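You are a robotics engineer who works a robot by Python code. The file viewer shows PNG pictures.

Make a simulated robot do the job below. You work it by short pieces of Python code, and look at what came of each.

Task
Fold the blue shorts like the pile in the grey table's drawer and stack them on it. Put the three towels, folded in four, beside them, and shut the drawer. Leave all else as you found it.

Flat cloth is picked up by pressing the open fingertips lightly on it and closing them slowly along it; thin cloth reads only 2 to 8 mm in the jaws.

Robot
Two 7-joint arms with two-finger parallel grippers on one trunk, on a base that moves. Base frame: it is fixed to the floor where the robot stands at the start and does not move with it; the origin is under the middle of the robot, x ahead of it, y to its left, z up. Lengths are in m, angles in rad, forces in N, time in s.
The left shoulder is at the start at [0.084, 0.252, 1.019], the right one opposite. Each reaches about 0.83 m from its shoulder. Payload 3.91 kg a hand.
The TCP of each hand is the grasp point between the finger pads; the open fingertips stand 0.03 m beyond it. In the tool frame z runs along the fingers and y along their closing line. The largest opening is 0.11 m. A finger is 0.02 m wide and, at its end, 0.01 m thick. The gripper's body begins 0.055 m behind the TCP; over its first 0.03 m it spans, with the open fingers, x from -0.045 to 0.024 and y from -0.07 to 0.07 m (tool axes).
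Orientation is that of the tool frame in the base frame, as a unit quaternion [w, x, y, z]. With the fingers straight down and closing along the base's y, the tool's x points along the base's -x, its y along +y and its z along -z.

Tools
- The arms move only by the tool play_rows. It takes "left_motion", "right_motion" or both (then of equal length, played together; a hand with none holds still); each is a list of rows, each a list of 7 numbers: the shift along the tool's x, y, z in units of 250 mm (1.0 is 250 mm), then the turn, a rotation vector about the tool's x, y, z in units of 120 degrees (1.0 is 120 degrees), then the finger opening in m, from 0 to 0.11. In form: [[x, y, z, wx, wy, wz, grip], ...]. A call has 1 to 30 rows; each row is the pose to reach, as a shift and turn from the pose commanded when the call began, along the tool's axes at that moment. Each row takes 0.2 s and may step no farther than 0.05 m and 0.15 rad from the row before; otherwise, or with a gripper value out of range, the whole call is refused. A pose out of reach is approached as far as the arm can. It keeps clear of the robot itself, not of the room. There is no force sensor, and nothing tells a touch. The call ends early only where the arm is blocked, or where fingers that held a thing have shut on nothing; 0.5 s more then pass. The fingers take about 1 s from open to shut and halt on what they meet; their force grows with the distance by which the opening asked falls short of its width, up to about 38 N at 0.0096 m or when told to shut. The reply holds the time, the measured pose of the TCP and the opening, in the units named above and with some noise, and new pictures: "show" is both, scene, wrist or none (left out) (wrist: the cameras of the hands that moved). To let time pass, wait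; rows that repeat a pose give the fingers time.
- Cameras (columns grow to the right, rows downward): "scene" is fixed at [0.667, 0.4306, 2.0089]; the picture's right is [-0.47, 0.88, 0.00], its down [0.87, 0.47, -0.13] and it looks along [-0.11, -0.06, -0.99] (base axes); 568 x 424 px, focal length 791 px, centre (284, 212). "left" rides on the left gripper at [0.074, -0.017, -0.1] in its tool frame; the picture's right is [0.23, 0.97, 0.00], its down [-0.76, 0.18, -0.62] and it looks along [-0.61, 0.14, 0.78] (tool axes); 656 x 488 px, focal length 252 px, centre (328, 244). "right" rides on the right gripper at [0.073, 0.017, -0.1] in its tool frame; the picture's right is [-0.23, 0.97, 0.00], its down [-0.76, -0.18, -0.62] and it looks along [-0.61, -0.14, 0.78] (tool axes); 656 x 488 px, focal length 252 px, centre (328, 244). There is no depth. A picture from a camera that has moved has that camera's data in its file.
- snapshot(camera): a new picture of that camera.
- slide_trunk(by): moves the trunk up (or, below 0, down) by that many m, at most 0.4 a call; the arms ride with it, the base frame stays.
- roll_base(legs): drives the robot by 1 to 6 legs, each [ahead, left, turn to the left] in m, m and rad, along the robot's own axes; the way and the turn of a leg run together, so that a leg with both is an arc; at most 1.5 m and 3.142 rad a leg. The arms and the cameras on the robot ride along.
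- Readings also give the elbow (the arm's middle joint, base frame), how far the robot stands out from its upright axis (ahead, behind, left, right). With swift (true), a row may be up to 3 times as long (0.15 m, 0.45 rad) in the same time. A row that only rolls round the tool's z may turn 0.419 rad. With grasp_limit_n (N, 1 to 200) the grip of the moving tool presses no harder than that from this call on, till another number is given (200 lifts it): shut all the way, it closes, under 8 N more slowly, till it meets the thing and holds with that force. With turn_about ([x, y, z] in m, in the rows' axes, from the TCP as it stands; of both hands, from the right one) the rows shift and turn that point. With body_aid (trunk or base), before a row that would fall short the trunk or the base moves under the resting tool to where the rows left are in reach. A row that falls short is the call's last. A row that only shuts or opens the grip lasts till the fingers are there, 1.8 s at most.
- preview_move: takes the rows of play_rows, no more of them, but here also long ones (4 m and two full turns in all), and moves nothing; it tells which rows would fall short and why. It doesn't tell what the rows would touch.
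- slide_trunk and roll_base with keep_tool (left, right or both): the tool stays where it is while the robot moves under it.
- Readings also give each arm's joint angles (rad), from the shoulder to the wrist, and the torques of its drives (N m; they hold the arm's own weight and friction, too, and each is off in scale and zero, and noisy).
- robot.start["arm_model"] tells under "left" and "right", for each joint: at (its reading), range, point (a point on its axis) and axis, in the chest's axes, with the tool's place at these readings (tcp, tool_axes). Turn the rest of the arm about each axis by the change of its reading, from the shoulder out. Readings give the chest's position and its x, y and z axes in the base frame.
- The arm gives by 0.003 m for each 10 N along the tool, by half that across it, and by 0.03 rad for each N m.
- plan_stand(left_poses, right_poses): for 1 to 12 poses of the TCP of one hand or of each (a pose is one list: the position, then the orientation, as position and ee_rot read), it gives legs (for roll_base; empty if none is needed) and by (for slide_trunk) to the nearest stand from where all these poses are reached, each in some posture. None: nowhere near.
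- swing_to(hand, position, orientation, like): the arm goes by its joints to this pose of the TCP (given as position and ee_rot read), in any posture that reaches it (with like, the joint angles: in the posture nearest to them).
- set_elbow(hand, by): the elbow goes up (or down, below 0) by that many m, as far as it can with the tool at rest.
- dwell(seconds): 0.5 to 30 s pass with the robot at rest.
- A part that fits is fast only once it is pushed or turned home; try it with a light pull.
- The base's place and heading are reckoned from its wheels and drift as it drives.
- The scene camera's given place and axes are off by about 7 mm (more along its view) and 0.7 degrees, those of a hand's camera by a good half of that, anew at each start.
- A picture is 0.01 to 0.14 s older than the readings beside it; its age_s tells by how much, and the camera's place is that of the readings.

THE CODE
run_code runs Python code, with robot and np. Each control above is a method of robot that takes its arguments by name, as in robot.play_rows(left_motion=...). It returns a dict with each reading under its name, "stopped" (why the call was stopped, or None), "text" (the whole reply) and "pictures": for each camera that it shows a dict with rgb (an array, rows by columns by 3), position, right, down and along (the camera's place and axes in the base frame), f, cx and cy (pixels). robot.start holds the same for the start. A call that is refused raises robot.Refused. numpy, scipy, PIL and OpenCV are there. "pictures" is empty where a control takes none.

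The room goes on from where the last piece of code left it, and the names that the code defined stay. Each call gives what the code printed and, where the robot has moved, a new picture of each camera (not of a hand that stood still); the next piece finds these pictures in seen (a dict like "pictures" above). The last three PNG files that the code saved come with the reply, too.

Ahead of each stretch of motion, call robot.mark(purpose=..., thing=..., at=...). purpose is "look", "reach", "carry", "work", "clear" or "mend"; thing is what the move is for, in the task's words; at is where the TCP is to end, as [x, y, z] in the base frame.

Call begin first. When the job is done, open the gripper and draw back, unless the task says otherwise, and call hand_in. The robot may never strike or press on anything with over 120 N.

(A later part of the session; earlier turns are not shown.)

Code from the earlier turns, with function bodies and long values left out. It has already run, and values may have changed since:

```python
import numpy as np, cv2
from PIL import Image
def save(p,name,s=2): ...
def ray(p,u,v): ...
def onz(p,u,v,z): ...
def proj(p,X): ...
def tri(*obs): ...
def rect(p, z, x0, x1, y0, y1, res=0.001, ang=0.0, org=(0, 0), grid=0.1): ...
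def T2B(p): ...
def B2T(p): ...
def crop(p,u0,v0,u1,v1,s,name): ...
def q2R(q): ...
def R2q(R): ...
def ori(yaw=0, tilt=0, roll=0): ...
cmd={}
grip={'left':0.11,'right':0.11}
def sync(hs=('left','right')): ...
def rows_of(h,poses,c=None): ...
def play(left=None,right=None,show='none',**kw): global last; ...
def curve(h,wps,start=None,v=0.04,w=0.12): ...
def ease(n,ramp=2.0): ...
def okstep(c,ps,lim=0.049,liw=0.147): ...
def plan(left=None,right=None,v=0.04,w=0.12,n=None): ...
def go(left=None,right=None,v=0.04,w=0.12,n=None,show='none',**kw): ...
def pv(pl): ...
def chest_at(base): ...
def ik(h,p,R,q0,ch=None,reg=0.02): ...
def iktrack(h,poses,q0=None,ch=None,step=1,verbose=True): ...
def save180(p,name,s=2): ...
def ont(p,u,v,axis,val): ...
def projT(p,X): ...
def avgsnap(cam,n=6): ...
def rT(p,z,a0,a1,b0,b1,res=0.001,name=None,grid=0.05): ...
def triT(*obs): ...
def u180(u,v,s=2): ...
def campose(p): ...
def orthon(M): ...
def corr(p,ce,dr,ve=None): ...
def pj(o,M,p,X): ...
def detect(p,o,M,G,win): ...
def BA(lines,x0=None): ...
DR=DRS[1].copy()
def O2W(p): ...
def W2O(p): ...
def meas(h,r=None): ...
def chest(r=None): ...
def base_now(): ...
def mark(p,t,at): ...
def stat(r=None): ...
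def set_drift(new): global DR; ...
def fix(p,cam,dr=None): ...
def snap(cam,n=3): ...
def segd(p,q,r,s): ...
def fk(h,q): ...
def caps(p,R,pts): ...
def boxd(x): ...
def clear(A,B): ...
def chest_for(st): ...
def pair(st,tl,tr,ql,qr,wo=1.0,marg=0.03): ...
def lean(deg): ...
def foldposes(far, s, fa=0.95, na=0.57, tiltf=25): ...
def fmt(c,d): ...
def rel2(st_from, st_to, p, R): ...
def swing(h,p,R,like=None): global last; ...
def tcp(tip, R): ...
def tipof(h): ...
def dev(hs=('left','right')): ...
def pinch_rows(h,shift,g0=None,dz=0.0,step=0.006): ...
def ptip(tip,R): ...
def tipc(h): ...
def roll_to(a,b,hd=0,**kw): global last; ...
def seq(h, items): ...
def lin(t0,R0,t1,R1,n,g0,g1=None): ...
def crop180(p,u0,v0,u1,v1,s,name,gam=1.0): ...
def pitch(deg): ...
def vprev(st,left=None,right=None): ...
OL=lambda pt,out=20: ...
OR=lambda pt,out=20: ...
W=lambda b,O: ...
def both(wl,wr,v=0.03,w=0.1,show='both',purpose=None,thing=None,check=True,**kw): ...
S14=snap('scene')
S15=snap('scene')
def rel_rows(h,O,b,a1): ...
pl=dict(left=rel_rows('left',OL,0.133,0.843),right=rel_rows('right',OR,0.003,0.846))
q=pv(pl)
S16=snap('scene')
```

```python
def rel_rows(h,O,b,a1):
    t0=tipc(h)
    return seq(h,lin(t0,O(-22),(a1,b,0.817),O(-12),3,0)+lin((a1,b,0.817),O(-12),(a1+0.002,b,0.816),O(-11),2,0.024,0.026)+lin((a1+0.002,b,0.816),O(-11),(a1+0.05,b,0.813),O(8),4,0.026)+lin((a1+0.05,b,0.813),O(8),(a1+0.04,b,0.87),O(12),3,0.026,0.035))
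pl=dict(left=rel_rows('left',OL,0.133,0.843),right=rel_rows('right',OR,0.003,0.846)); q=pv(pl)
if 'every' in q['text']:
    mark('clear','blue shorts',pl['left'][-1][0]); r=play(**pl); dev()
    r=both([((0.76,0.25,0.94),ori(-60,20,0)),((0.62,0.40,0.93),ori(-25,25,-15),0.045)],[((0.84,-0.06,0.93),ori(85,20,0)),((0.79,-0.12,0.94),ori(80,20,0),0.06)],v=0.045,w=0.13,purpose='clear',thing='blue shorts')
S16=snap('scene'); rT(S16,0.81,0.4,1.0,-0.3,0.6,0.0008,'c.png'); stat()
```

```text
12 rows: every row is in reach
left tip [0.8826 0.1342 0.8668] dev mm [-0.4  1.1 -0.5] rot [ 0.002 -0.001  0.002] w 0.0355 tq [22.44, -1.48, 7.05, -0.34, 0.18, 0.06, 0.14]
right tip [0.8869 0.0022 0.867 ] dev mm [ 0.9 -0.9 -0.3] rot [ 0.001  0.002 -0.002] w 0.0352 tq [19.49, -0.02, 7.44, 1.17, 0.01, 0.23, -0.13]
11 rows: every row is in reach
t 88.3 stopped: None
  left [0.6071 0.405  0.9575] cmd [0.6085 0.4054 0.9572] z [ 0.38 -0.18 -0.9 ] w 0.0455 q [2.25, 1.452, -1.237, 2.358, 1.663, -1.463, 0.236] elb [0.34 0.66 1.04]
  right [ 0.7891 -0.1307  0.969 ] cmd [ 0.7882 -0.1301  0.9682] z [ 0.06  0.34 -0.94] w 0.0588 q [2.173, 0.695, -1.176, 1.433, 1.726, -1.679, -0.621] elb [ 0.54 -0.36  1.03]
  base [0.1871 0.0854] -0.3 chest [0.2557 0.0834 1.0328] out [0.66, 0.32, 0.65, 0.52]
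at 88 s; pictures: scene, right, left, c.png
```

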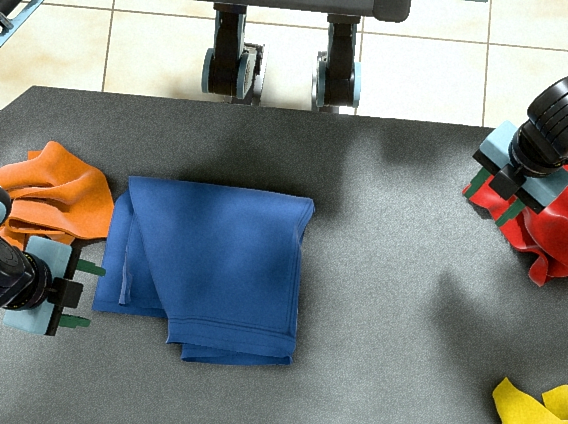

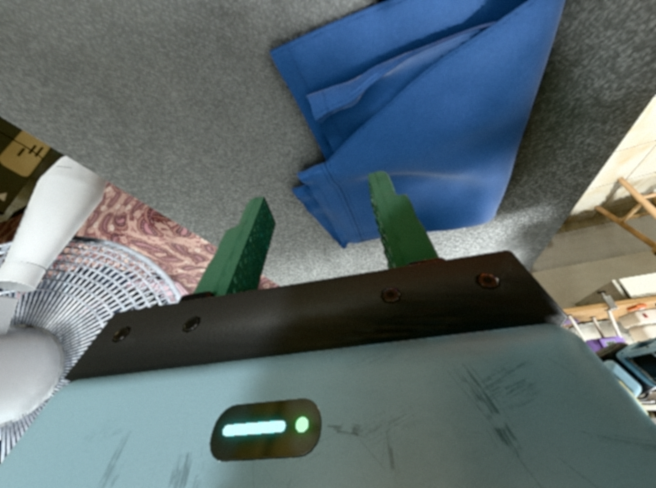

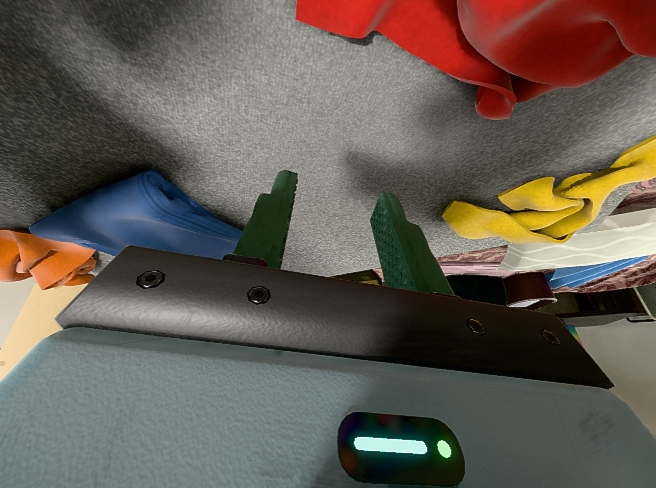

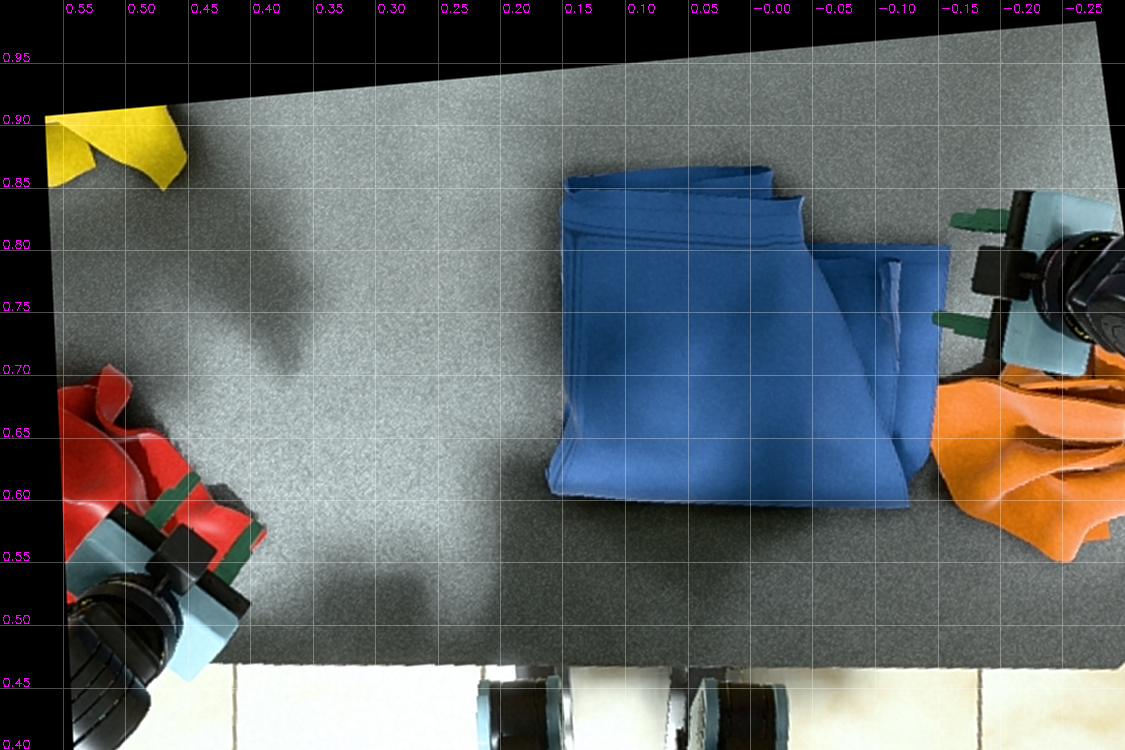

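```python
L16=snap('left'); R16=snap('right'); print('peak',triT((S16,312,203),(L16,150,171)), 'right end',triT((S16,128.5,177),(L16,30,231)))
def vprevT(st,left=None,right=None):
    b0=base_now(); a={}
    for h,w in (('left',left),('right',right)):
        if w: a[h]=[rel2(st,b0,p,R) for p,R in w]
    return pv(plan(**a,v=0.045,w=0.14))
HW=np.array([0.438,0.357,0.7165])
for st in [(0.0,0.02,0),(-0.03,0.02,0),(-0.03,0.08,0),(0.0,-0.02,0)]:
  for roll in (-90,90):
    for tl in (68,55):
        O=ori(0,tl,roll)
        print(st,roll,tl,end=' '); r_=vprevT(st,left=[((0.37,0.37,0.84),ori(0,40,roll/2)),((0.37,0.357,0.735),O),(HW,O),(HW-[0.35,0,0],O)])
```

```text
peak (array([0.6128, 0.1603, 0.7993]), [0.0021, 0.0021]) right end (array([ 0.6   , -0.1258,  0.8099]), [0.003, 0.003])
(0.0, 0.02, 0) -90 68 41 rows: left hand would fall short: row 3, 4, 5, 6, 7, 8, 9, 10, 11, 12, 13, 14, 15, 16, 17, 18, 19, 20, 21, 22, 23, 24, 25, 26, 27, 28, 29, 30 (row 3: joint 4 at its end (1 is at the shoulder); short by 0.03 m and 0.087 rad; another posture of the arm reaches the last pose; with body_aid the robot looks for a place from which the rows are in reach)
(0.0, 0.02, 0) -90 55 40 rows: left hand would fall short: row 3, 4, 5, 6, 7, 8, 9, 10, 11, 12, 13, 14, 15, 16, 17, 18, 19, 20, 21, 22, 23, 24, 25, 26, 27, 28, 29, 30 (row 3: joint 4 at its end (1 is at the shoulder); short by 0.029 m and 0.07 rad; another posture of the arm reaches the last pose; with body_aid the robot looks for a place from which the rows are in reach)
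(0.0, 0.02, 0) 90 68 56 rows: left hand would fall short: row 5, 6, 7, 8, 9, 10, 11, 12, 13, 14, 15, 16, 17, 18, 19, 20, 21, 22, 23, 24, 25, 26, 27, 28, 29, 30 (row 5: joint 4 at its end (1 is at the shoulder); short by 0.007 m and 0.07 rad; another posture of the arm reaches the last pose; with body_aid the robot looks for a place from which the rows are in reach)
(0.0, 0.02, 0) 90 55 55 rows: left hand would fall short: row 6, 7, 8, 9, 10, 11, 12, 13, 14, 15, 16, 17, 18, 19, 20, 21, 22, 23, 24, 25, 26, 27, 28, 29, 30 (row 6: joint 4 at its end (1 is at the shoulder); short by 0.012 m and 0.122 rad; another posture of the arm reaches the last pose; with body_aid the robot looks for a place from which the rows are in reach)
(-0.03, 0.02, 0) -90 68 41 rows: left hand would fall short: row 3, 4, 5, 6, 7, 8, 9, 10, 11, 12, 13, 14, 15, 16, 17, 18, 19, 20, 21, 22, 23, 24, 25, 26, 27, 28, 29, 30 (row 3: joint 4 at its end (1 is at the shoulder); short by 0.016 m and 0.035 rad; another posture of the arm reaches the last pose; with body_aid the robot looks for a place from which the rows are in reach)
(-0.03, 0.02, 0) -90 55 39 rows: left hand would fall short: row 3, 4, 5, 6, 7, 8, 9, 10, 11, 12, 13, 14, 15, 16, 17, 25, 26, 27, 28, 29, 30 (row 3: joint 4 at its end (1 is at the shoulder); short by 0.017 m and 0.052 rad; the last pose is in reach with the trunk moved by 0.05 m; with body_aid the robot looks for a place from which the rows are in reach)
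(-0.03, 0.02, 0) 90 68 56 rows: left hand would fall short: row 7, 8, 9, 10, 11, 12, 13, 14, 15, 16, 17, 18, 19, 20, 28, 29 (row 7: joint 4 at its end (1 is at the shoulder); short by 0.008 m and 0.087 rad; another posture of the arm reaches the last pose; with body_aid the robot looks for a place from which the rows are in reach)
(-0.03, 0.02, 0) 90 55 55 rows: left hand would fall short: row 7, 8, 9, 10, 11, 12, 13, 14, 15, 16, 17, 18, 19, 20, 26, 27, 28, 29, 30 (row 7: joint 4 at its end (1 is at the shoulder); short by 0.007 m and 0.07 rad; the last pose is in reach with the trunk moved by 0.05 m; with body_aid the robot looks for a place from which the rows are in reach)
(-0.03, 0.08, 0) -90 68 41 rows: left hand would fall short: row 3, 4, 5, 6, 7, 8, 9, 10, 11, 12, 13, 14, 15, 16, 17, 18, 19, 20, 21, 22, 23, 24, 25, 26, 27, 28, 29, 30 (row 3: joint 4 at its end (1 is at the shoulder); short by 0.028 m and 0.07 rad; another posture of the arm reaches the last pose; with body_aid the robot looks for a place from which the rows are in reach)
(-0.03, 0.08, 0) -90 55 39 rows: left hand would fall short: row 3, 4, 5, 6, 7, 8, 9, 10, 11, 12, 13, 14, 15, 16, 17, 18, 19, 20, 21, 22, 23, 24, 25, 26, 27, 28, 29, 30 (row 3: joint 4 at its end (1 is at the shoulder); short by 0.03 m and 0.087 rad; the last pose is in reach with the trunk moved by 0.05 m; with body_aid the robot looks for a place from which the rows are in reach)
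(-0.03, 0.08, 0) 90 68 56 rows: left hand would fall short: row 5, 6, 7, 8, 9, 10, 11, 12, 13, 14, 15, 16, 17, 18, 19, 20, 21, 22, 23, 24, 25, 26, 27, 28, 29, 30 (row 5: joint 4 at its end (1 is at the shoulder); short by 0.005 m and 0.052 rad; another posture of the arm reaches the last pose; with body_aid the robot looks for a place from which the rows are in reach)
(-0.03, 0.08, 0) 90 55 55 rows: left hand would fall short: row 6, 7, 8, 9, 10, 11, 12, 13, 14, 15, 16, 17, 18, 19, 20, 21, 22, 23, 24, 25, 26, 27, 28, 29, 30 (row 6: joint 4 at its end (1 is at the shoulder); short by 0.01 m and 0.122 rad; the last pose is in reach with the trunk moved by 0.05 m; with body_aid the robot looks for a place from which the rows are in reach)
(0.0, -0.02, 0) -90 68 42 rows: left hand would fall short: row 3, 4, 5, 6, 7, 8, 9, 10, 11, 12, 13, 14, 15, 16, 17, 18, 19, 20, 21, 22, 23, 24, 25, 26, 27, 28, 29, 30 (row 3: joint 4 at its end (1 is at the shoulder); short by 0.012 m and 0.035 rad; another posture of the arm reaches the last pose; with body_aid the robot looks for a place from which the rows are in reach)
(0.0, -0.02, 0) -90 55 40 rows: left hand would fall short: row 3, 4, 5, 6, 7, 8, 9, 10, 11, 12, 13, 14, 15, 16, 17, 18, 19, 20, 21, 22, 23, 24, 25, 26, 27, 28, 29, 30 (row 3: joint 4 at its end (1 is at the shoulder); short by 0.013 m and 0.035 rad; another posture of the arm reaches the last pose; with body_aid the robot looks for a place from which the rows are in reach)
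(0.0, -0.02, 0) 90 68 56 rows: left hand would fall short: row 7, 8, 9, 10, 11, 12, 13, 14, 15, 16, 17, 18, 19, 20, 21, 22, 23, 24, 25, 26, 27, 28, 29, 30 (row 7: joint 4 at its end (1 is at the shoulder); short by 0.014 m and 0.14 rad; another posture of the arm reaches the last pose; with body_aid the robot looks for a place from which the rows are in reach)
(0.0, -0.02, 0) 90 55 55 rows: left hand would fall short: row 7, 8, 9, 10, 11, 12, 13, 14, 15, 16, 17, 18, 19, 20, 21, 22, 23, 24, 25, 26, 27, 28, 29, 30 (row 7: joint 4 at its end (1 is at the shoulder); short by 0.013 m and 0.122 rad; another posture of the arm reaches the last pose; with body_aid the robot looks for a place from which the rows are in reach)
at 88 s; pictures: scene
```

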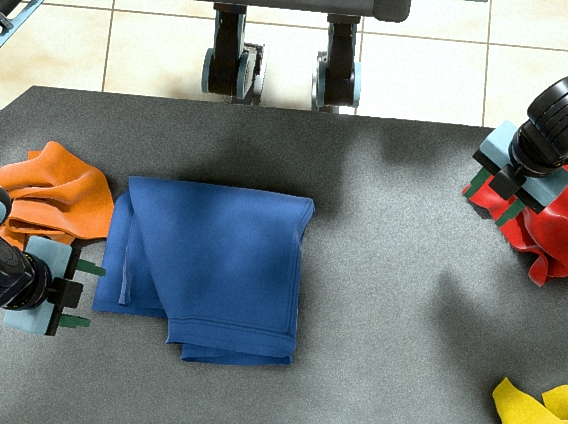

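```python
import io, contextlib
def quiet(f,*a,**k):
    with contextlib.redirect_stdout(io.StringIO()): r=f(*a,**k)
    t=r['text']
    if 'every row' in t: return 'OK'
    import re
    return ' / '.join(re.sub(r'row ([\d, ]+) \(',lambda m:'rows %s..%s ('%(m.group(1).split(',')[0],m.group(1).split(',')[-1].strip()),l.replace(' would fall short','').replace(' (1 is at the shoulder)',''))[:125] for l in t.split('\n'))
for st in [(-0.02,0.02,0),(-0.05,0.02,0),(-0.05,-0.03,0)]:
  for roll in (-90,90):
    for tl in (65,):
      for wp in [(0.40,0.48,0.85),(0.38,0.45,0.79)]:
        O=ori(0,tl,roll)
        print(st,roll,tl,wp,quiet(vprevT,st,left=[(wp,ori(0,25,roll/2)),((0.375,0.357,0.735),O),(HW,O),(HW-[0.35,0,0],O)]))
for roll in (-90,90):
    O=ori(0,65,roll); ch=chest_at((-0.03,0.02,0))
    iktrack('left',[(HW-[d,0,0],O) for d in np.linspace(0,0.36,7)],q0=[0.6,0.4,-0.3,2.0,0.5,-0.5,0.0 if roll<0 else 2.0],ch=ch)
```

```text
(-0.02, 0.02, 0) -90 65 (0.4, 0.48, 0.85) left hand: rows 12..30 (row 12: joint 4 at its end; short by 0.023 m and 0.105 rad; another posture of the arm reaches the la
(-0.02, 0.02, 0) -90 65 (0.38, 0.45, 0.79) left hand: rows 11..30 (row 11: joint 4 at its end; short by 0.004 m and 0.017 rad; another posture of the arm reaches the la
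(-0.02, 0.02, 0) 90 65 (0.4, 0.48, 0.85) left hand: rows 17..30 (row 17: joint 4 at its end; short by 0.009 m and 0.035 rad; another posture of the arm reaches the la
(-0.02, 0.02, 0) 90 65 (0.38, 0.45, 0.79) left hand: rows 17..30 (row 17: joint 4 at its end; short by 0.006 m and 0.035 rad; another posture of the arm reaches the la
(-0.05, 0.02, 0) -90 65 (0.4, 0.48, 0.85) left hand: rows 27..30 (row 27: joint 4 at its end; short by 0.022 m and 0.0 rad; another posture of the arm reaches the last
(-0.05, 0.02, 0) -90 65 (0.38, 0.45, 0.79) left hand: rows 27..30 (row 27: joint 4 at its end; short by 0.022 m and 0.0 rad; another posture of the arm reaches the last
(-0.05, 0.02, 0) 90 65 (0.4, 0.48, 0.85) left hand: rows 28..30 (row 28: joint 4 at its end; short by 0.06 m and 0.0 rad; another posture of the arm reaches the last 
(-0.05, 0.02, 0) 90 65 (0.38, 0.45, 0.79) left hand: rows 28..30 (row 28: joint 4 at its end; short by 0.06 m and 0.0 rad; another posture of the arm reaches the last 
(-0.05, -0.03, 0) -90 65 (0.4, 0.48, 0.85) OK
(-0.05, -0.03, 0) -90 65 (0.38, 0.45, 0.79) OK
(-0.05, -0.03, 0) 90 65 (0.4, 0.48, 0.85) OK
(-0.05, -0.03, 0) 90 65 (0.38, 0.45, 0.79) left hand: rows 30..30 (row 30: the arm would meet the robot's body; short by 0.026 m and 0.0 rad; another posture of the arm
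0 [0.438 0.357 0.716] [ 0.25  0.9  -0.19  2.29 -0.18 -0.78 -0.54] err 0.000 0.000 marg 0.22 elb [0.01 0.53 0.81]
1 [0.378 0.357 0.716] [-0.05  0.86 -0.04  2.42 -0.3  -0.73 -0.5 ] err 0.000 0.000 marg 0.10 elb [-0.05  0.52  0.83]
2 [0.318 0.357 0.716] [-0.33  0.73  0.1   2.49 -0.43 -0.58 -0.51] err 0.003 0.011 marg 0.02 elb [-0.13  0.49  0.85]
3 [0.258 0.357 0.716] [-0.55  0.47  0.22  2.49 -0.49 -0.27 -0.6 ] err 0.011 0.047 marg 0.02 elb [-0.2   0.43  0.88]
4 [0.198 0.357 0.716] [-0.75  0.24  0.3   2.49 -0.47  0.   -0.72] err 0.010 0.048 marg 0.02 elb [-0.25  0.36  0.92]
5 [0.138 0.357 0.716] [-0.93  0.08  0.34  2.49 -0.45  0.21 -0.79] err 0.003 0.013 marg 0.02 elb [-0.27  0.31  0.98]
6 [0.078 0.357 0.716] [-1.06 -0.06  0.38  2.42 -0.42  0.46 -0.85] err 0.000 0.000 marg 0.09 elb [-0.28  0.26  1.02]
0 [0.438 0.357 0.716] [ 0.22  0.46  0.07  2.29  0.14 -0.77  1.92] err 0.000 0.000 marg 0.22 elb [-0.03  0.42  0.73]
1 [0.378 0.357 0.716] [-0.01  0.43  0.15  2.42  0.12 -0.68  1.92] err 0.000 0.000 marg 0.10 elb [-0.1   0.41  0.76]
2 [0.318 0.357 0.716] [-0.26  0.37  0.23  2.49  0.12 -0.52  1.89] err 0.003 0.010 marg 0.02 elb [-0.16  0.4   0.8 ]
3 [0.258 0.357 0.716] [-0.51  0.3   0.28  2.49  0.17 -0.24  1.81] err 0.011 0.047 marg 0.02 elb [-0.22  0.38  0.86]
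4 [0.198 0.357 0.716] [-0.75  0.24  0.3   2.49  0.21  0.    1.74] err 0.010 0.048 marg 0.02 elb [-0.25  0.36  0.92]
5 [0.138 0.357 0.716] [-0.97  0.19  0.3   2.49  0.2   0.19  1.72] err 0.003 0.013 marg 0.02 elb [-0.27  0.34  0.99]
6 [0.078 0.357 0.716] [-1.13  0.15  0.27  2.42  0.16  0.42  1.73] err 0.000 0.000 marg 0.02 elb [-0.27  0.33  1.05]
at 88 s; pictures: scene
```

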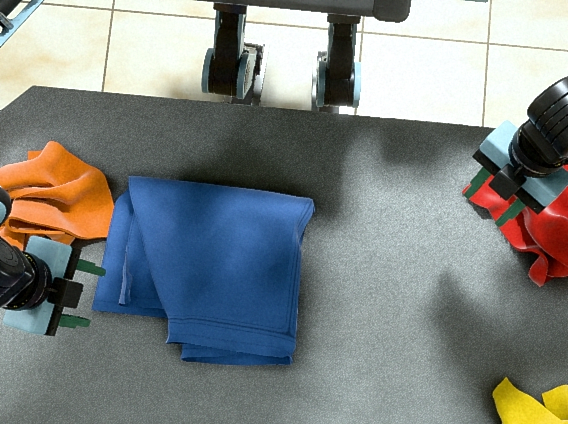

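```python
for st in [(-0.05,-0.03,0),(-0.06,-0.04,0)]:
  for roll in (-90,90):
    O=ori(0,65,roll)
    for up in [[((0.09,0.50,0.80),ori(10,50,roll*0.9)),((0.3,0.52,0.88),ori(-10,25,roll*0.6))],[((0.07,0.46,0.80),ori(20,55,roll*0.9)),((0.2,0.52,0.88),ori(10,30,roll*0.6)),((0.4,0.42,0.92),ori(-20,15,roll*0.4))]]:
        ch=[((0.40,0.48,0.85),ori(0,25,roll/2)),((0.375,0.357,0.735),O),(HW,O),(HW-[0.345,0,0],O),(HW-[0.375,0,-0.012],O)]+up+[((0.6,0.16,0.92),OL(6,15)),(ptip((0.625,0.135,0.8),OL(6,15)),OL(6,15))]
        print(st,roll,quiet(vprevT,st,left=ch))
```

```text
(-0.05, -0.03, 0) -90 left hand: rows 29..30 (row 29: joint 2 at its end; short by 0.027 m and 0.017 rad; another posture of the arm reaches the la
(-0.05, -0.03, 0) -90 left hand: rows 17..30 (row 17: joint 4 at its end; short by 0.011 m and 0.035 rad; another posture of the arm reaches the la
(-0.05, -0.03, 0) 90 left hand: rows 15..30 (row 15: the arm would meet the robot's body; short by 0.037 m and 0.0 rad; another posture of the arm
(-0.05, -0.03, 0) 90 left hand: rows 15..30 (row 15: the arm would meet the robot's body; short by 0.032 m and 0.017 rad; another posture of the a
(-0.06, -0.04, 0) -90 left hand: rows 29..30 (row 29: joint 2 at its end; short by 0.039 m and 0.0 rad; another posture of the arm reaches the last
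(-0.06, -0.04, 0) -90 left hand: rows 18..30 (row 18: joint 4 at its end; short by 0.049 m and 0.175 rad; another posture of the arm reaches the la
(-0.06, -0.04, 0) 90 left hand: rows 15..30 (row 15: the arm would meet the robot's body; short by 0.023 m and 0.0 rad; another posture of the arm
(-0.06, -0.04, 0) 90 left hand: rows 15..30 (row 15: the arm would meet the robot's body; short by 0.011 m and 0.0 rad; another posture of the arm
at 88 s; pictures: scene
```

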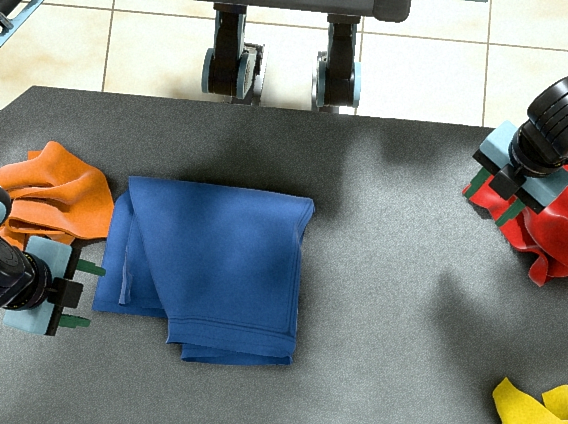

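```python
st=(-0.05,-0.03,0); O=ori(0,65,-90)
for ap in [[((0.40,0.48,0.85),ori(0,25,-45))],[((0.42,0.50,0.86),ori(0,45,-45))],[((0.45,0.5,0.9),ori(0,55,-30)),((0.39,0.42,0.78),ori(0,65,-70))]]:
  for up in [[((0.09,0.50,0.80),ori(10,50,-80)),((0.35,0.52,0.86),ori(0,50,-70)),((0.55,0.3,0.92),ori(-40,35,-35))],[((0.08,0.52,0.78),ori(0,60,-90)),((0.2,0.58,0.83),ori(0,65,-90)),((0.48,0.42,0.88),ori(-15,60,-70))],[((0.08,0.52,0.78),ori(-15,60,-75)),((0.25,0.55,0.84),ori(-20,55,-60)),((0.5,0.36,0.89),ori(-40,40,-45))]]:
    ch=ap+[((0.375,0.357,0.735),O),(HW,O),(HW-[0.345,0,0],O),(HW-[0.375,0,-0.012],O)]+up+[((0.6,0.16,0.92),OL(6,15)),(ptip((0.625,0.135,0.8),OL(6,15)),OL(6,15))]
    print(quiet(vprevT,st,left=ch))
```

```text
left hand: rows 29..30 (row 29: joint 2 at its end; short by 0.025 m and 0.017 rad; another posture of the arm reaches the la
left hand: rows 29..30 (row 29: joint 2 at its end; short by 0.025 m and 0.017 rad; another posture of the arm reaches the la
left hand: rows 29..30 (row 29: joint 2 at its end; short by 0.026 m and 0.017 rad; another posture of the arm reaches the la
left hand: rows 29..30 (row 29: joint 2 at its end; short by 0.026 m and 0.017 rad; another posture of the arm reaches the la
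left hand: rows 29..30 (row 29: joint 2 at its end; short by 0.032 m and 0.017 rad; another posture of the arm reaches the la
left hand: rows 29..30 (row 29: joint 2 at its end; short by 0.033 m and 0.0 rad; another posture of the arm reaches the last
left hand: rows 29..30 (row 29: joint 2 at its end; short by 0.033 m and 0.017 rad; another posture of the arm reaches the la
left hand: rows 29..30 (row 29: joint 2 at its end; short by 0.035 m and 0.0 rad; another posture of the arm reaches the last
left hand: rows 29..30 (row 29: joint 2 at its end; short by 0.036 m and 0.0 rad; another posture of the arm reaches the last
at 88 s; pictures: scene
```

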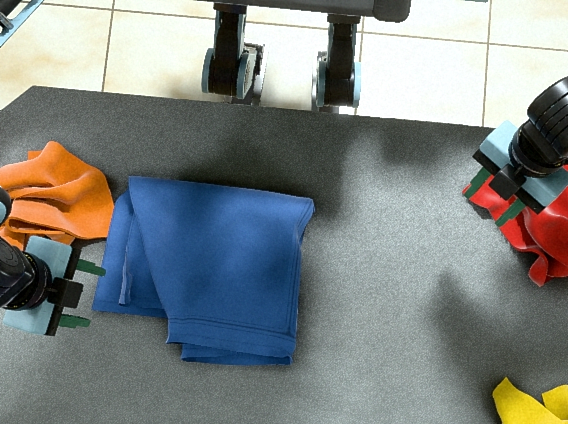

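```python
mark('reach','drawer',(0.37,0.29,0.957))
r=roll_to(-0.05,-0.03,0)
S17,L17,R17=snap('scene'),snap('left'),snap('right')
Image.fromarray(np.vstack([rT(p,0.797,0.4,0.9,-0.4,0.6,0.001) for p in (S17,R17)])).save('a.png'); rT(L17,0.797,0.3,0.9,-0.2,0.8,0.001,'b.png')
```

```text
t 90.5 stopped: None
  left [0.3679 0.2898 0.9572] cmd [0.3679 0.2898 0.9572] z [ 0.39 -0.18 -0.9 ] w 0.0455 q [2.248, 1.45, -1.237, 2.356, 1.662, -1.463, 0.236] elb [0.1  0.55 1.04]
  right [ 0.552  -0.245   0.9688] cmd [ 0.552  -0.245   0.9688] z [ 0.06  0.34 -0.94] w 0.0588 q [2.171, 0.695, -1.176, 1.436, 1.728, -1.679, -0.62] elb [ 0.31 -0.48  1.03]
  base [-0.0502 -0.0338] -0.0 chest [ 0.0177 -0.0341  1.0329] out [0.66, 0.32, 0.65, 0.52]
at 90 s; pictures: scene, right, left, a.png, b.png
```

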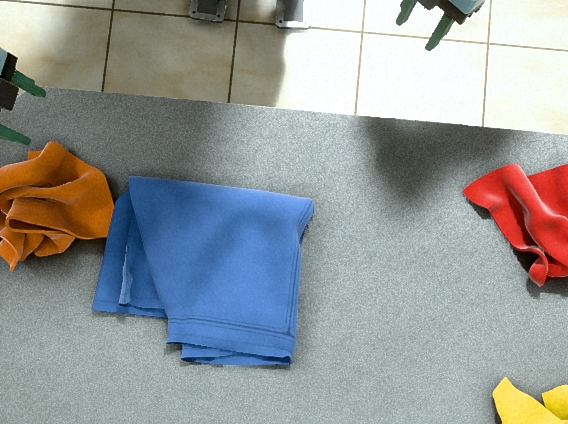

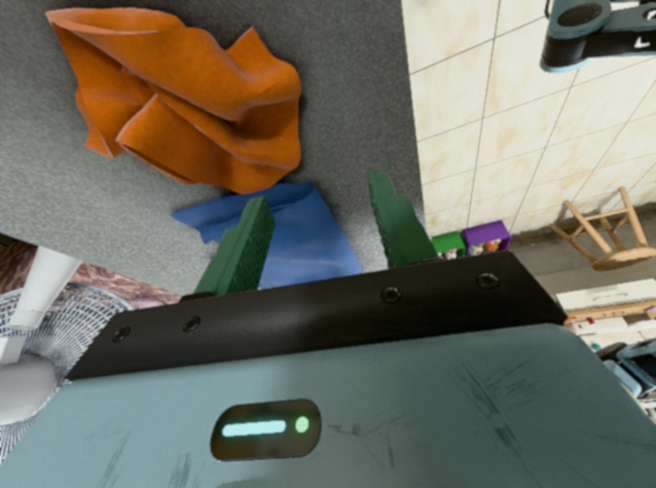

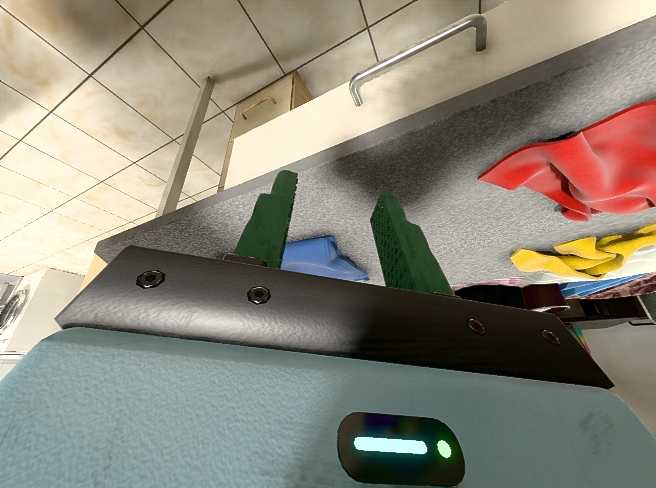

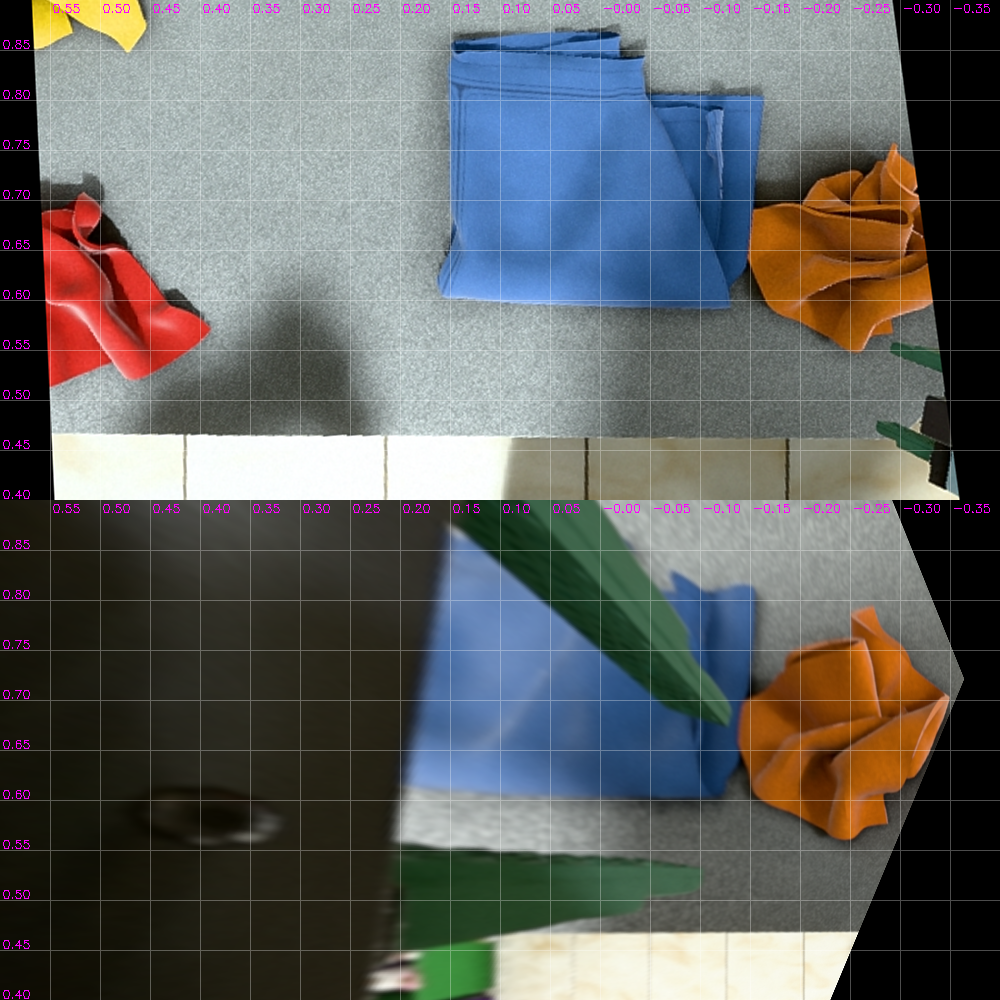

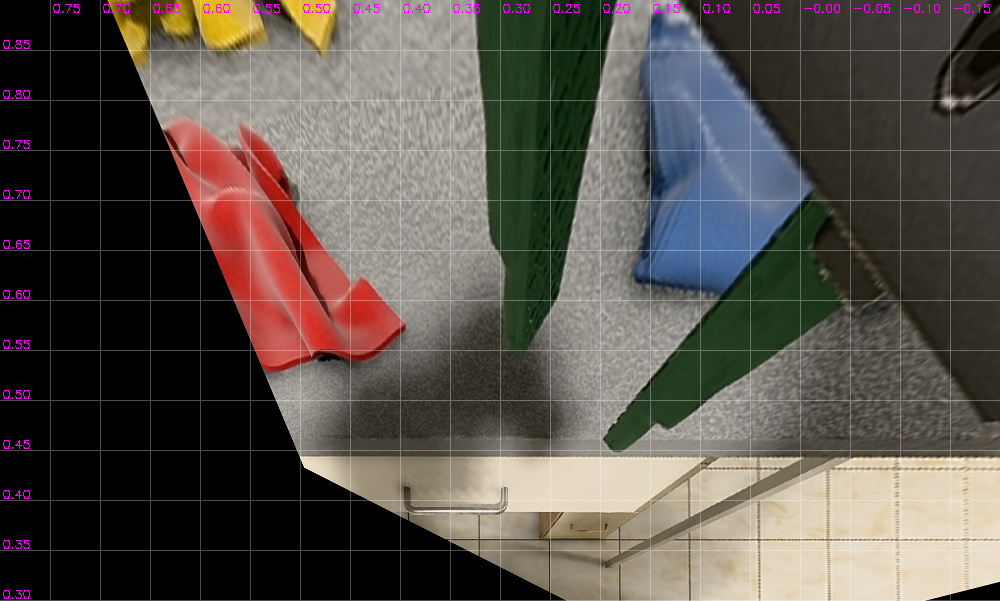

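```python
set_drift(DR-np.array([0.001,0.004,0])); L17=fix(L17['raw'],'left')
print([ont(L17,u,v,2,0.709) for u,v in [(358,80),(420,47),(476,20),(358,104),(481,48)]])
mark('reach','drawer handle',cmd['left'][0])
last=robot.set_elbow(hand='left',by=-0.12); stat()
st=base_now(); O=ori(0,65,-90)
for ap in [[((0.40,0.46,0.85),ori(0,35,-55))]]:
  for up in [[((0.09,0.50,0.80),ori(10,50,-80)),((0.35,0.52,0.86),ori(0,50,-70)),((0.55,0.3,0.92),ori(-40,35,-35))],[((0.08,0.52,0.78),ori(-15,60,-75)),((0.25,0.55,0.84),ori(-20,55,-60)),((0.5,0.36,0.89),ori(-40,40,-45))]]:
    ch=ap+[((0.375,0.357,0.735),O),(HW,O),(HW-[0.345,0,0],O),(HW-[0.375,0,-0.012],O)]+up+[((0.6,0.16,0.92),OL(6,15)),(ptip((0.625,0.135,0.8),OL(6,15)),OL(6,15))]
    print(quiet(vprevT,st,left=ch))
```

```text
[array([0.4413, 0.286 , 0.709 ]), array([0.4394, 0.3563, 0.709 ]), array([0.4404, 0.4089, 0.709 ]), array([0.4692, 0.2755, 0.709 ]), array([0.4699, 0.4142, 0.709 ])]
t 92.7 stopped: None
  left [0.3668 0.2857 0.9565] cmd [0.3669 0.2858 0.9572] z [ 0.38 -0.18 -0.9 ] w 0.0455 q [1.321, 1.054, -0.099, 2.356, 1.506, -1.944, 0.241] elb [0.16 0.5  0.92]
  right [ 0.5509 -0.2492  0.9682] cmd [ 0.551  -0.249   0.9688] z [ 0.06  0.34 -0.94] w 0.0588 q [2.183, 0.698, -1.196, 1.436, 1.738, -1.669, -0.621] elb [ 0.31 -0.48  1.03]
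  base [-0.0516 -0.0379] -0.0 chest [ 0.0171 -0.0382  1.0324] out [0.66, 0.32, 0.62, 0.52]
left hand: rows 29..30 (row 29: joint 2 at its end; short by 0.026 m and 0.017 rad; another posture of the arm reaches the la
left hand: rows 29..30 (row 29: joint 2 at its end; short by 0.026 m and 0.017 rad; another posture of the arm reaches the la
at 93 s; pictures: scene
```

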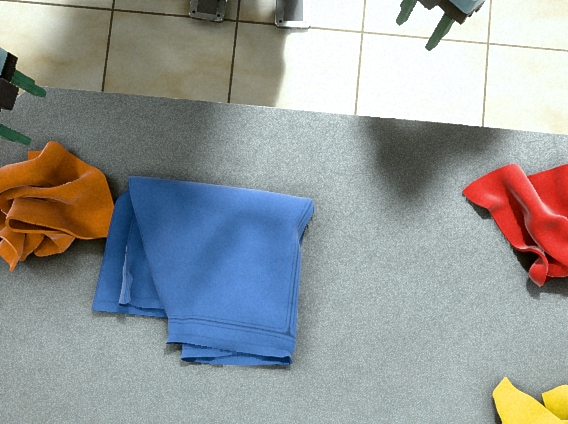

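```python
print(quiet(vprevT,st,left=[((0.6,0.16,0.92),OL(6,15)),(ptip((0.625,0.135,0.8),OL(6,15)),OL(6,15))],right=[(ptip((0.625,-0.09,0.8),OR(6,15)),OR(6,15))]))
print(quiet(vprevT,st,left=ap+[((0.375,0.357,0.735),O),(HW,O),((0.375,0.357,0.735),O),((0.40,0.46,0.85),ori(0,35,-55)),((0.6,0.16,0.92),OL(6,15)),(ptip((0.625,0.135,0.8),OL(6,15)),OL(6,15))]))
for up in [[((0.09,0.50,0.80),ori(0,65,-90)),((0.3,0.5,0.84),ori(0,75,-90)),((0.52,0.4,0.86),ori(0,70,-80))],[((0.07,0.48,0.77),ori(20,70,-90)),((0.2,0.55,0.83),ori(25,80,-90)),((0.5,0.45,0.88),ori(10,80,-90)),((0.62,0.25,0.92),ori(-20,50,-60))]]:
    ch=ap+[((0.375,0.357,0.735),O),(HW,O),(HW-[0.345,0,0],O),(HW-[0.375,0,-0.012],O)]+up+[((0.6,0.16,0.92),OL(6,15)),(ptip((0.625,0.135,0.8),OL(6,15)),OL(6,15))]
    print(quiet(vprevT,st,left=ch))
```

```text
OK
OK
OK
OK
at 93 s; pictures: scene
```

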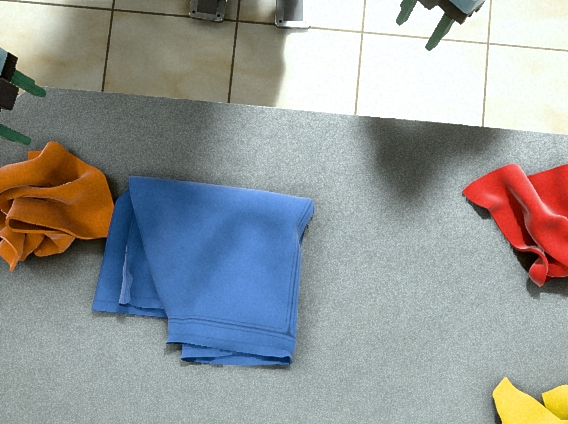

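```python
HW=np.array([0.430,0.35,0.7195])
pl=plan(left=[((0.385,0.42,0.85),ori(0,35,-55),0.04),((0.375,0.352,0.745),O,0.036),((0.41,0.35,0.728),O,0.034),(HW,O,0.034)],v=0.035,w=0.13)
q=pv(pl)
if 'every' in q['text']:
    mark('reach','drawer handle',HW); r=play(**pl)
    r=play(left=[(HW,O,0.0)],grasp_limit_n=22,show='wrist'); dev(['left'])
```

```text
15 rows: every row is in reach
left tip [0.4556 0.3498 0.7037] dev mm [-1.4 -0.2 -2.9] rot [-0.     0.009  0.001] w 0.0096 tq [7.71, 5.88, 6.09, 11.03, -0.58, 1.79, 0.18]
at 98 s; pictures: scene, left
```

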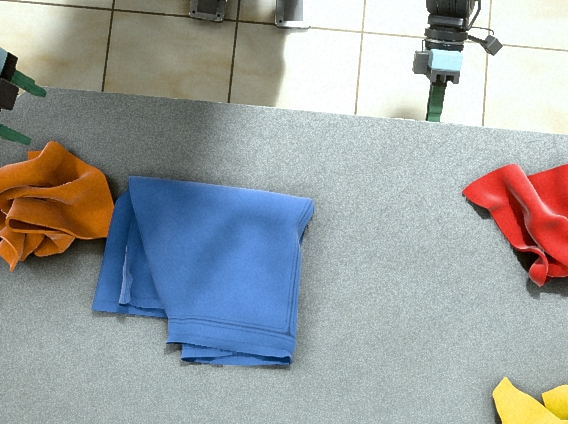

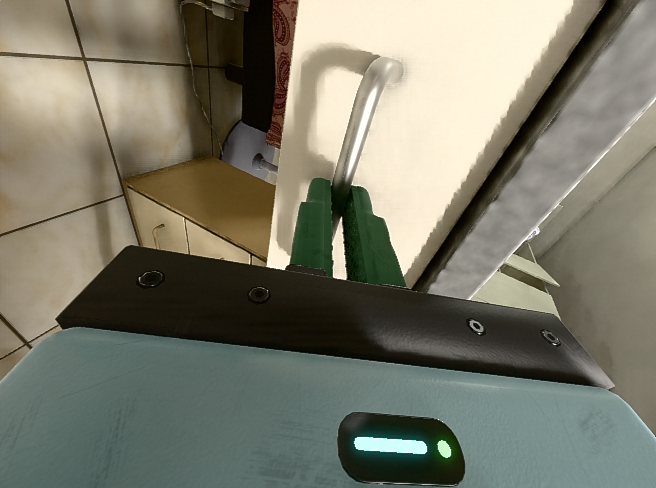

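```python
HW=np.array([0.429,0.35,0.7162])
pl=plan(left=[(HW+[-0.29,0.002,0],O)],v=0.028); q=pv(pl)
if 'every' in q['text']:
    mark('work','drawer',HW+[-0.29,0.002,0]); r=play(**pl,show='wrist'); dev(['left']); stat()
```

```text
12 rows: every row is in reach
left tip [0.1674 0.3476 0.7022] dev mm [ 1.3 -3.9 -1.1] rot [-0.006  0.007 -0.015] w 0.0096 tq [-9.55, -2.21, 9.31, 6.36, 0.25, 1.79, 0.18]
t 100.3 stopped: None
  left [0.1403 0.3481 0.7151] cmd [0.139  0.352  0.7162] z [ 0.9  -0.02 -0.43] w 0.0096 q [-0.925, 0.318, 0.45, 2.461, 0.258, 0.124, -1.286] elb [-0.28  0.33  0.98]
  right [ 0.5513 -0.2497  0.9681] cmd [ 0.551  -0.249   0.9688] z [ 0.06  0.34 -0.94] w 0.0588 q [2.183, 0.698, -1.196, 1.436, 1.738, -1.669, -0.621] elb [ 0.31 -0.48  1.03]
  base [-0.0516 -0.0379] -0.0 chest [ 0.0174 -0.0385  1.0326] out [0.66, 0.32, 0.49, 0.52]
at 100 s; pictures: scene, left
```

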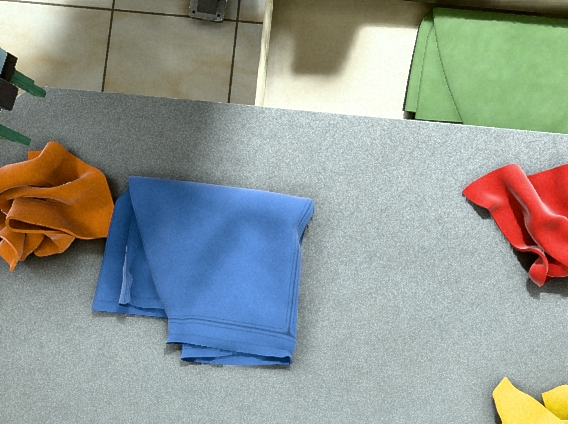

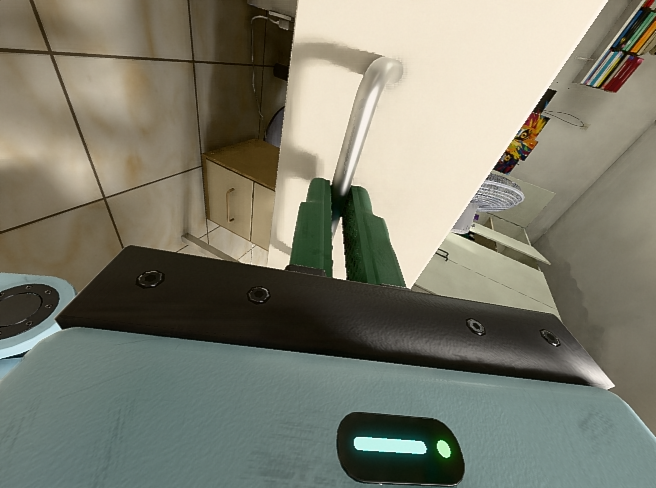

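```python
for d in (0.315,0.34):
    tg=np.array([0.429-d,0.3475,0.7155]); pl=plan(left=[(tg,O)],v=0.012,n=3); q=pv(pl)
    if 'every' not in q['text']: break
    mark('work','drawer',tg); r=play(**pl); dev(['left'])
    if r['stopped'] or (meas('left')[0]-tg)[0]>0.004: break
S18=snap('scene'); rT(S18,0.68,0.1,0.6,0.0,0.75,0.0007,'a.png')
```

```text
3 rows: every row is in reach
left tip [0.1422 0.3475 0.7021] dev mm [ 1.   0.3 -0.6] rot [-0.002  0.004 -0.008] w 0.0096 tq [-10.65, -1.71, 3.93, 7.65, 0.09, 1.46, 0.08]
3 rows: every row is in reach
left tip [0.1172 0.3472 0.702 ] dev mm [ 1.  -0.  -0.8] rot [-0.001  0.001 -0.009] w 0.0096 tq [-11.97, -2.09, 3.32, 5.91, 0.18, 1.35, 0.12]
at 102 s; pictures: scene, left, a.png
```

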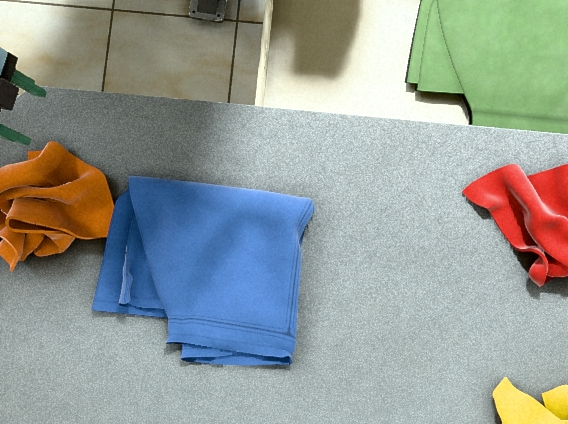

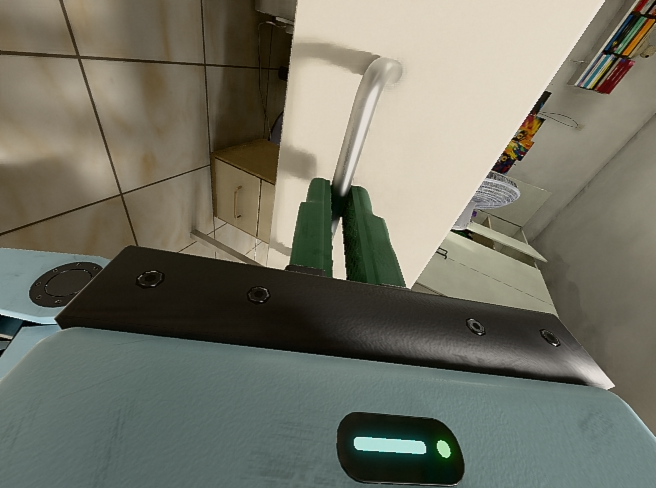

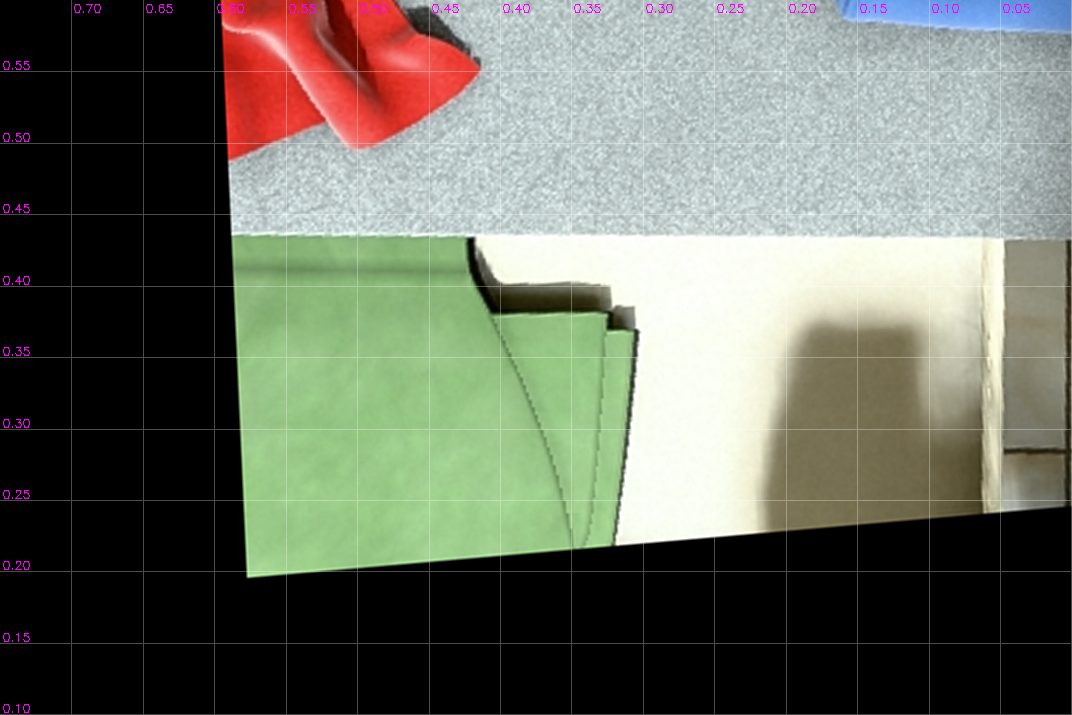

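```python
PL_,PR_=OL(10,15),OR(10,15)
gl=tcp((0.628,0.124,0.80),PL_); gr=tcp((0.619,-0.078,0.80),PR_)
p0=cmd['left'][0]
wl=[(p0+[-0.035,0.003,0.016],O,0.036),((0.055,0.44,0.80),ori(0,68,-90)),((0.15,0.50,0.875),ori(0,75,-90)),((0.42,0.38,0.92),ori(-5,68,-85),0.05),((0.57,0.2,0.93),ori(-45,35,-40),0.066),(gl+[0,0,0.07],PL_,0.066)]
pl=plan(left=wl,right=[((0.57,-0.17,0.95),None),(gr+[0,0,0.07],PR_,0.066)],v=0.045,w=0.135)
pl['left']=[(p0,O,0.036)]+[(p,R,max(g,0.036)) for p,R,g in pl['left']]; pl['right']=[(*cmd['right'],grip['right'])]+pl['right']
q=pv(pl)
# lowest corner of the left hand's body against drawer front and table
def hand_pts(p,R):
    c=[(x,y,z) for x in (-0.045,0.024) for y in (-0.07,0.07) for z in (-0.055,-0.085)]+[(x,y,0.03) for x in (-0.01,0.01) for y in (-0.035,0.035)]+[(0.09,y,z) for y in (-0.035,0.035) for z in (-0.08,-0.12)]
    return p+R.apply(np.array(c))
for p,R,g in pl['left'][::2]:
    H=hand_pts(p,R); m=H[H[:,0]>0.125]; print(p.round(3),'amax %.3f'%H[:,0].max(),'zmin beyond front %.3f'%(m[:,2].min() if len(m) else 9))
```

```text
27 rows: left hand would fall short: row 26, 27 (row 26: joint 2 at its end (1 is at the shoulder); short by 0.006 m and 0.017 rad; another posture of the arm reaches the last pose; with body_aid the robot looks for a place from which the rows are in reach)
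[0.089 0.348 0.716] amax 0.131 zmin beyond front 0.735
[0.054 0.351 0.732] amax 0.096 zmin beyond front 9.000
[0.055 0.416 0.782] amax 0.096 zmin beyond front 9.000
[0.076 0.471 0.833] amax 0.116 zmin beyond front 9.000
[0.148 0.5   0.874] amax 0.186 zmin beyond front 0.833
[0.219 0.487 0.893] amax 0.258 zmin beyond front 0.841
[0.298 0.454 0.906] amax 0.338 zmin beyond front 0.857
[0.374 0.411 0.916] amax 0.415 zmin beyond front 0.868
[0.434 0.369 0.921] amax 0.477 zmin beyond front 0.876
[0.482 0.319 0.925] amax 0.527 zmin beyond front 0.878
[0.523 0.264 0.929] amax 0.570 zmin beyond front 0.882
[0.563 0.209 0.93 ] amax 0.608 zmin beyond front 0.887
[0.603 0.157 0.916] amax 0.657 zmin beyond front 0.876
[0.623 0.132 0.901] amax 0.684 zmin beyond front 0.863
at 102 s; pictures: scene
```

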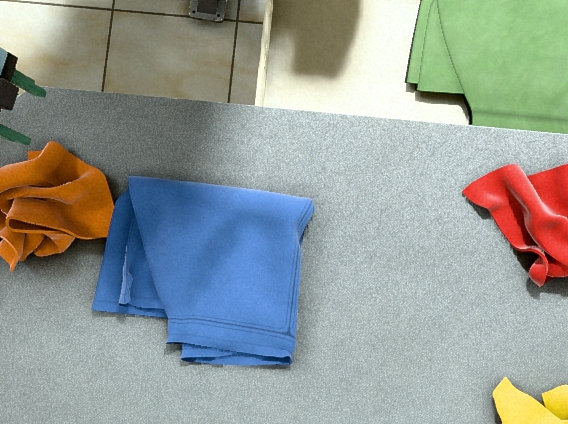

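```python
def mk(mid):
    wl=[(p0+[-0.035,0.003,0.016],O,0.036)]+mid+[((0.58,0.19,0.93),ori(-45,40,-40),0.066),(gl+[0,0,0.07],PL_,0.066)]
    pl=plan(left=wl,right=[((0.57,-0.17,0.95),None),(gr+[0,0,0.07],PR_,0.066)],v=0.045,w=0.135)
    pl['left']=[(p0,O,0.036)]+[(p,R,max(g,0.036)) for p,R,g in pl['left']]; pl['right']=[(*cmd['right'],grip['right'])]+pl['right']; return pl
mids=[[((0.055,0.44,0.79),ori(0,72,-90)),((0.13,0.50,0.845),ori(0,80,-90)),((0.28,0.46,0.86),ori(0,85,-90)),((0.45,0.33,0.89),ori(-5,80,-85),0.05)],
[((0.055,0.44,0.79),ori(10,72,-90)),((0.13,0.52,0.845),ori(20,82,-90)),((0.3,0.48,0.86),ori(20,88,-90)),((0.47,0.33,0.90),ori(5,80,-85),0.05)],
[((0.055,0.46,0.79),ori(0,72,-90)),((0.13,0.56,0.845),ori(0,80,-90)),((0.35,0.54,0.86),ori(0,85,-90)),((0.5,0.36,0.92),ori(-5,80,-85),0.05)],
[((0.055,0.46,0.79),ori(20,75,-90)),((0.13,0.58,0.845),ori(30,85,-90)),((0.35,0.54,0.87),ori(20,88,-90)),((0.5,0.36,0.92),ori(-5,80,-85),0.05)]]
for m in mids: pl=mk(m); print(len(pl['left']),quiet(pv,pl))
```

```text
30 left hand: rows 29..30 (row 29: joint 2 at its end; short by 0.006 m and 0.035 rad; another posture of the arm reaches the la
32 OK
33 left hand: rows 29..30 (row 29: joint 2 at its end; short by 0.006 m and 0.035 rad; another posture of the arm reaches the la
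34 OK
at 102 s; pictures: scene
```

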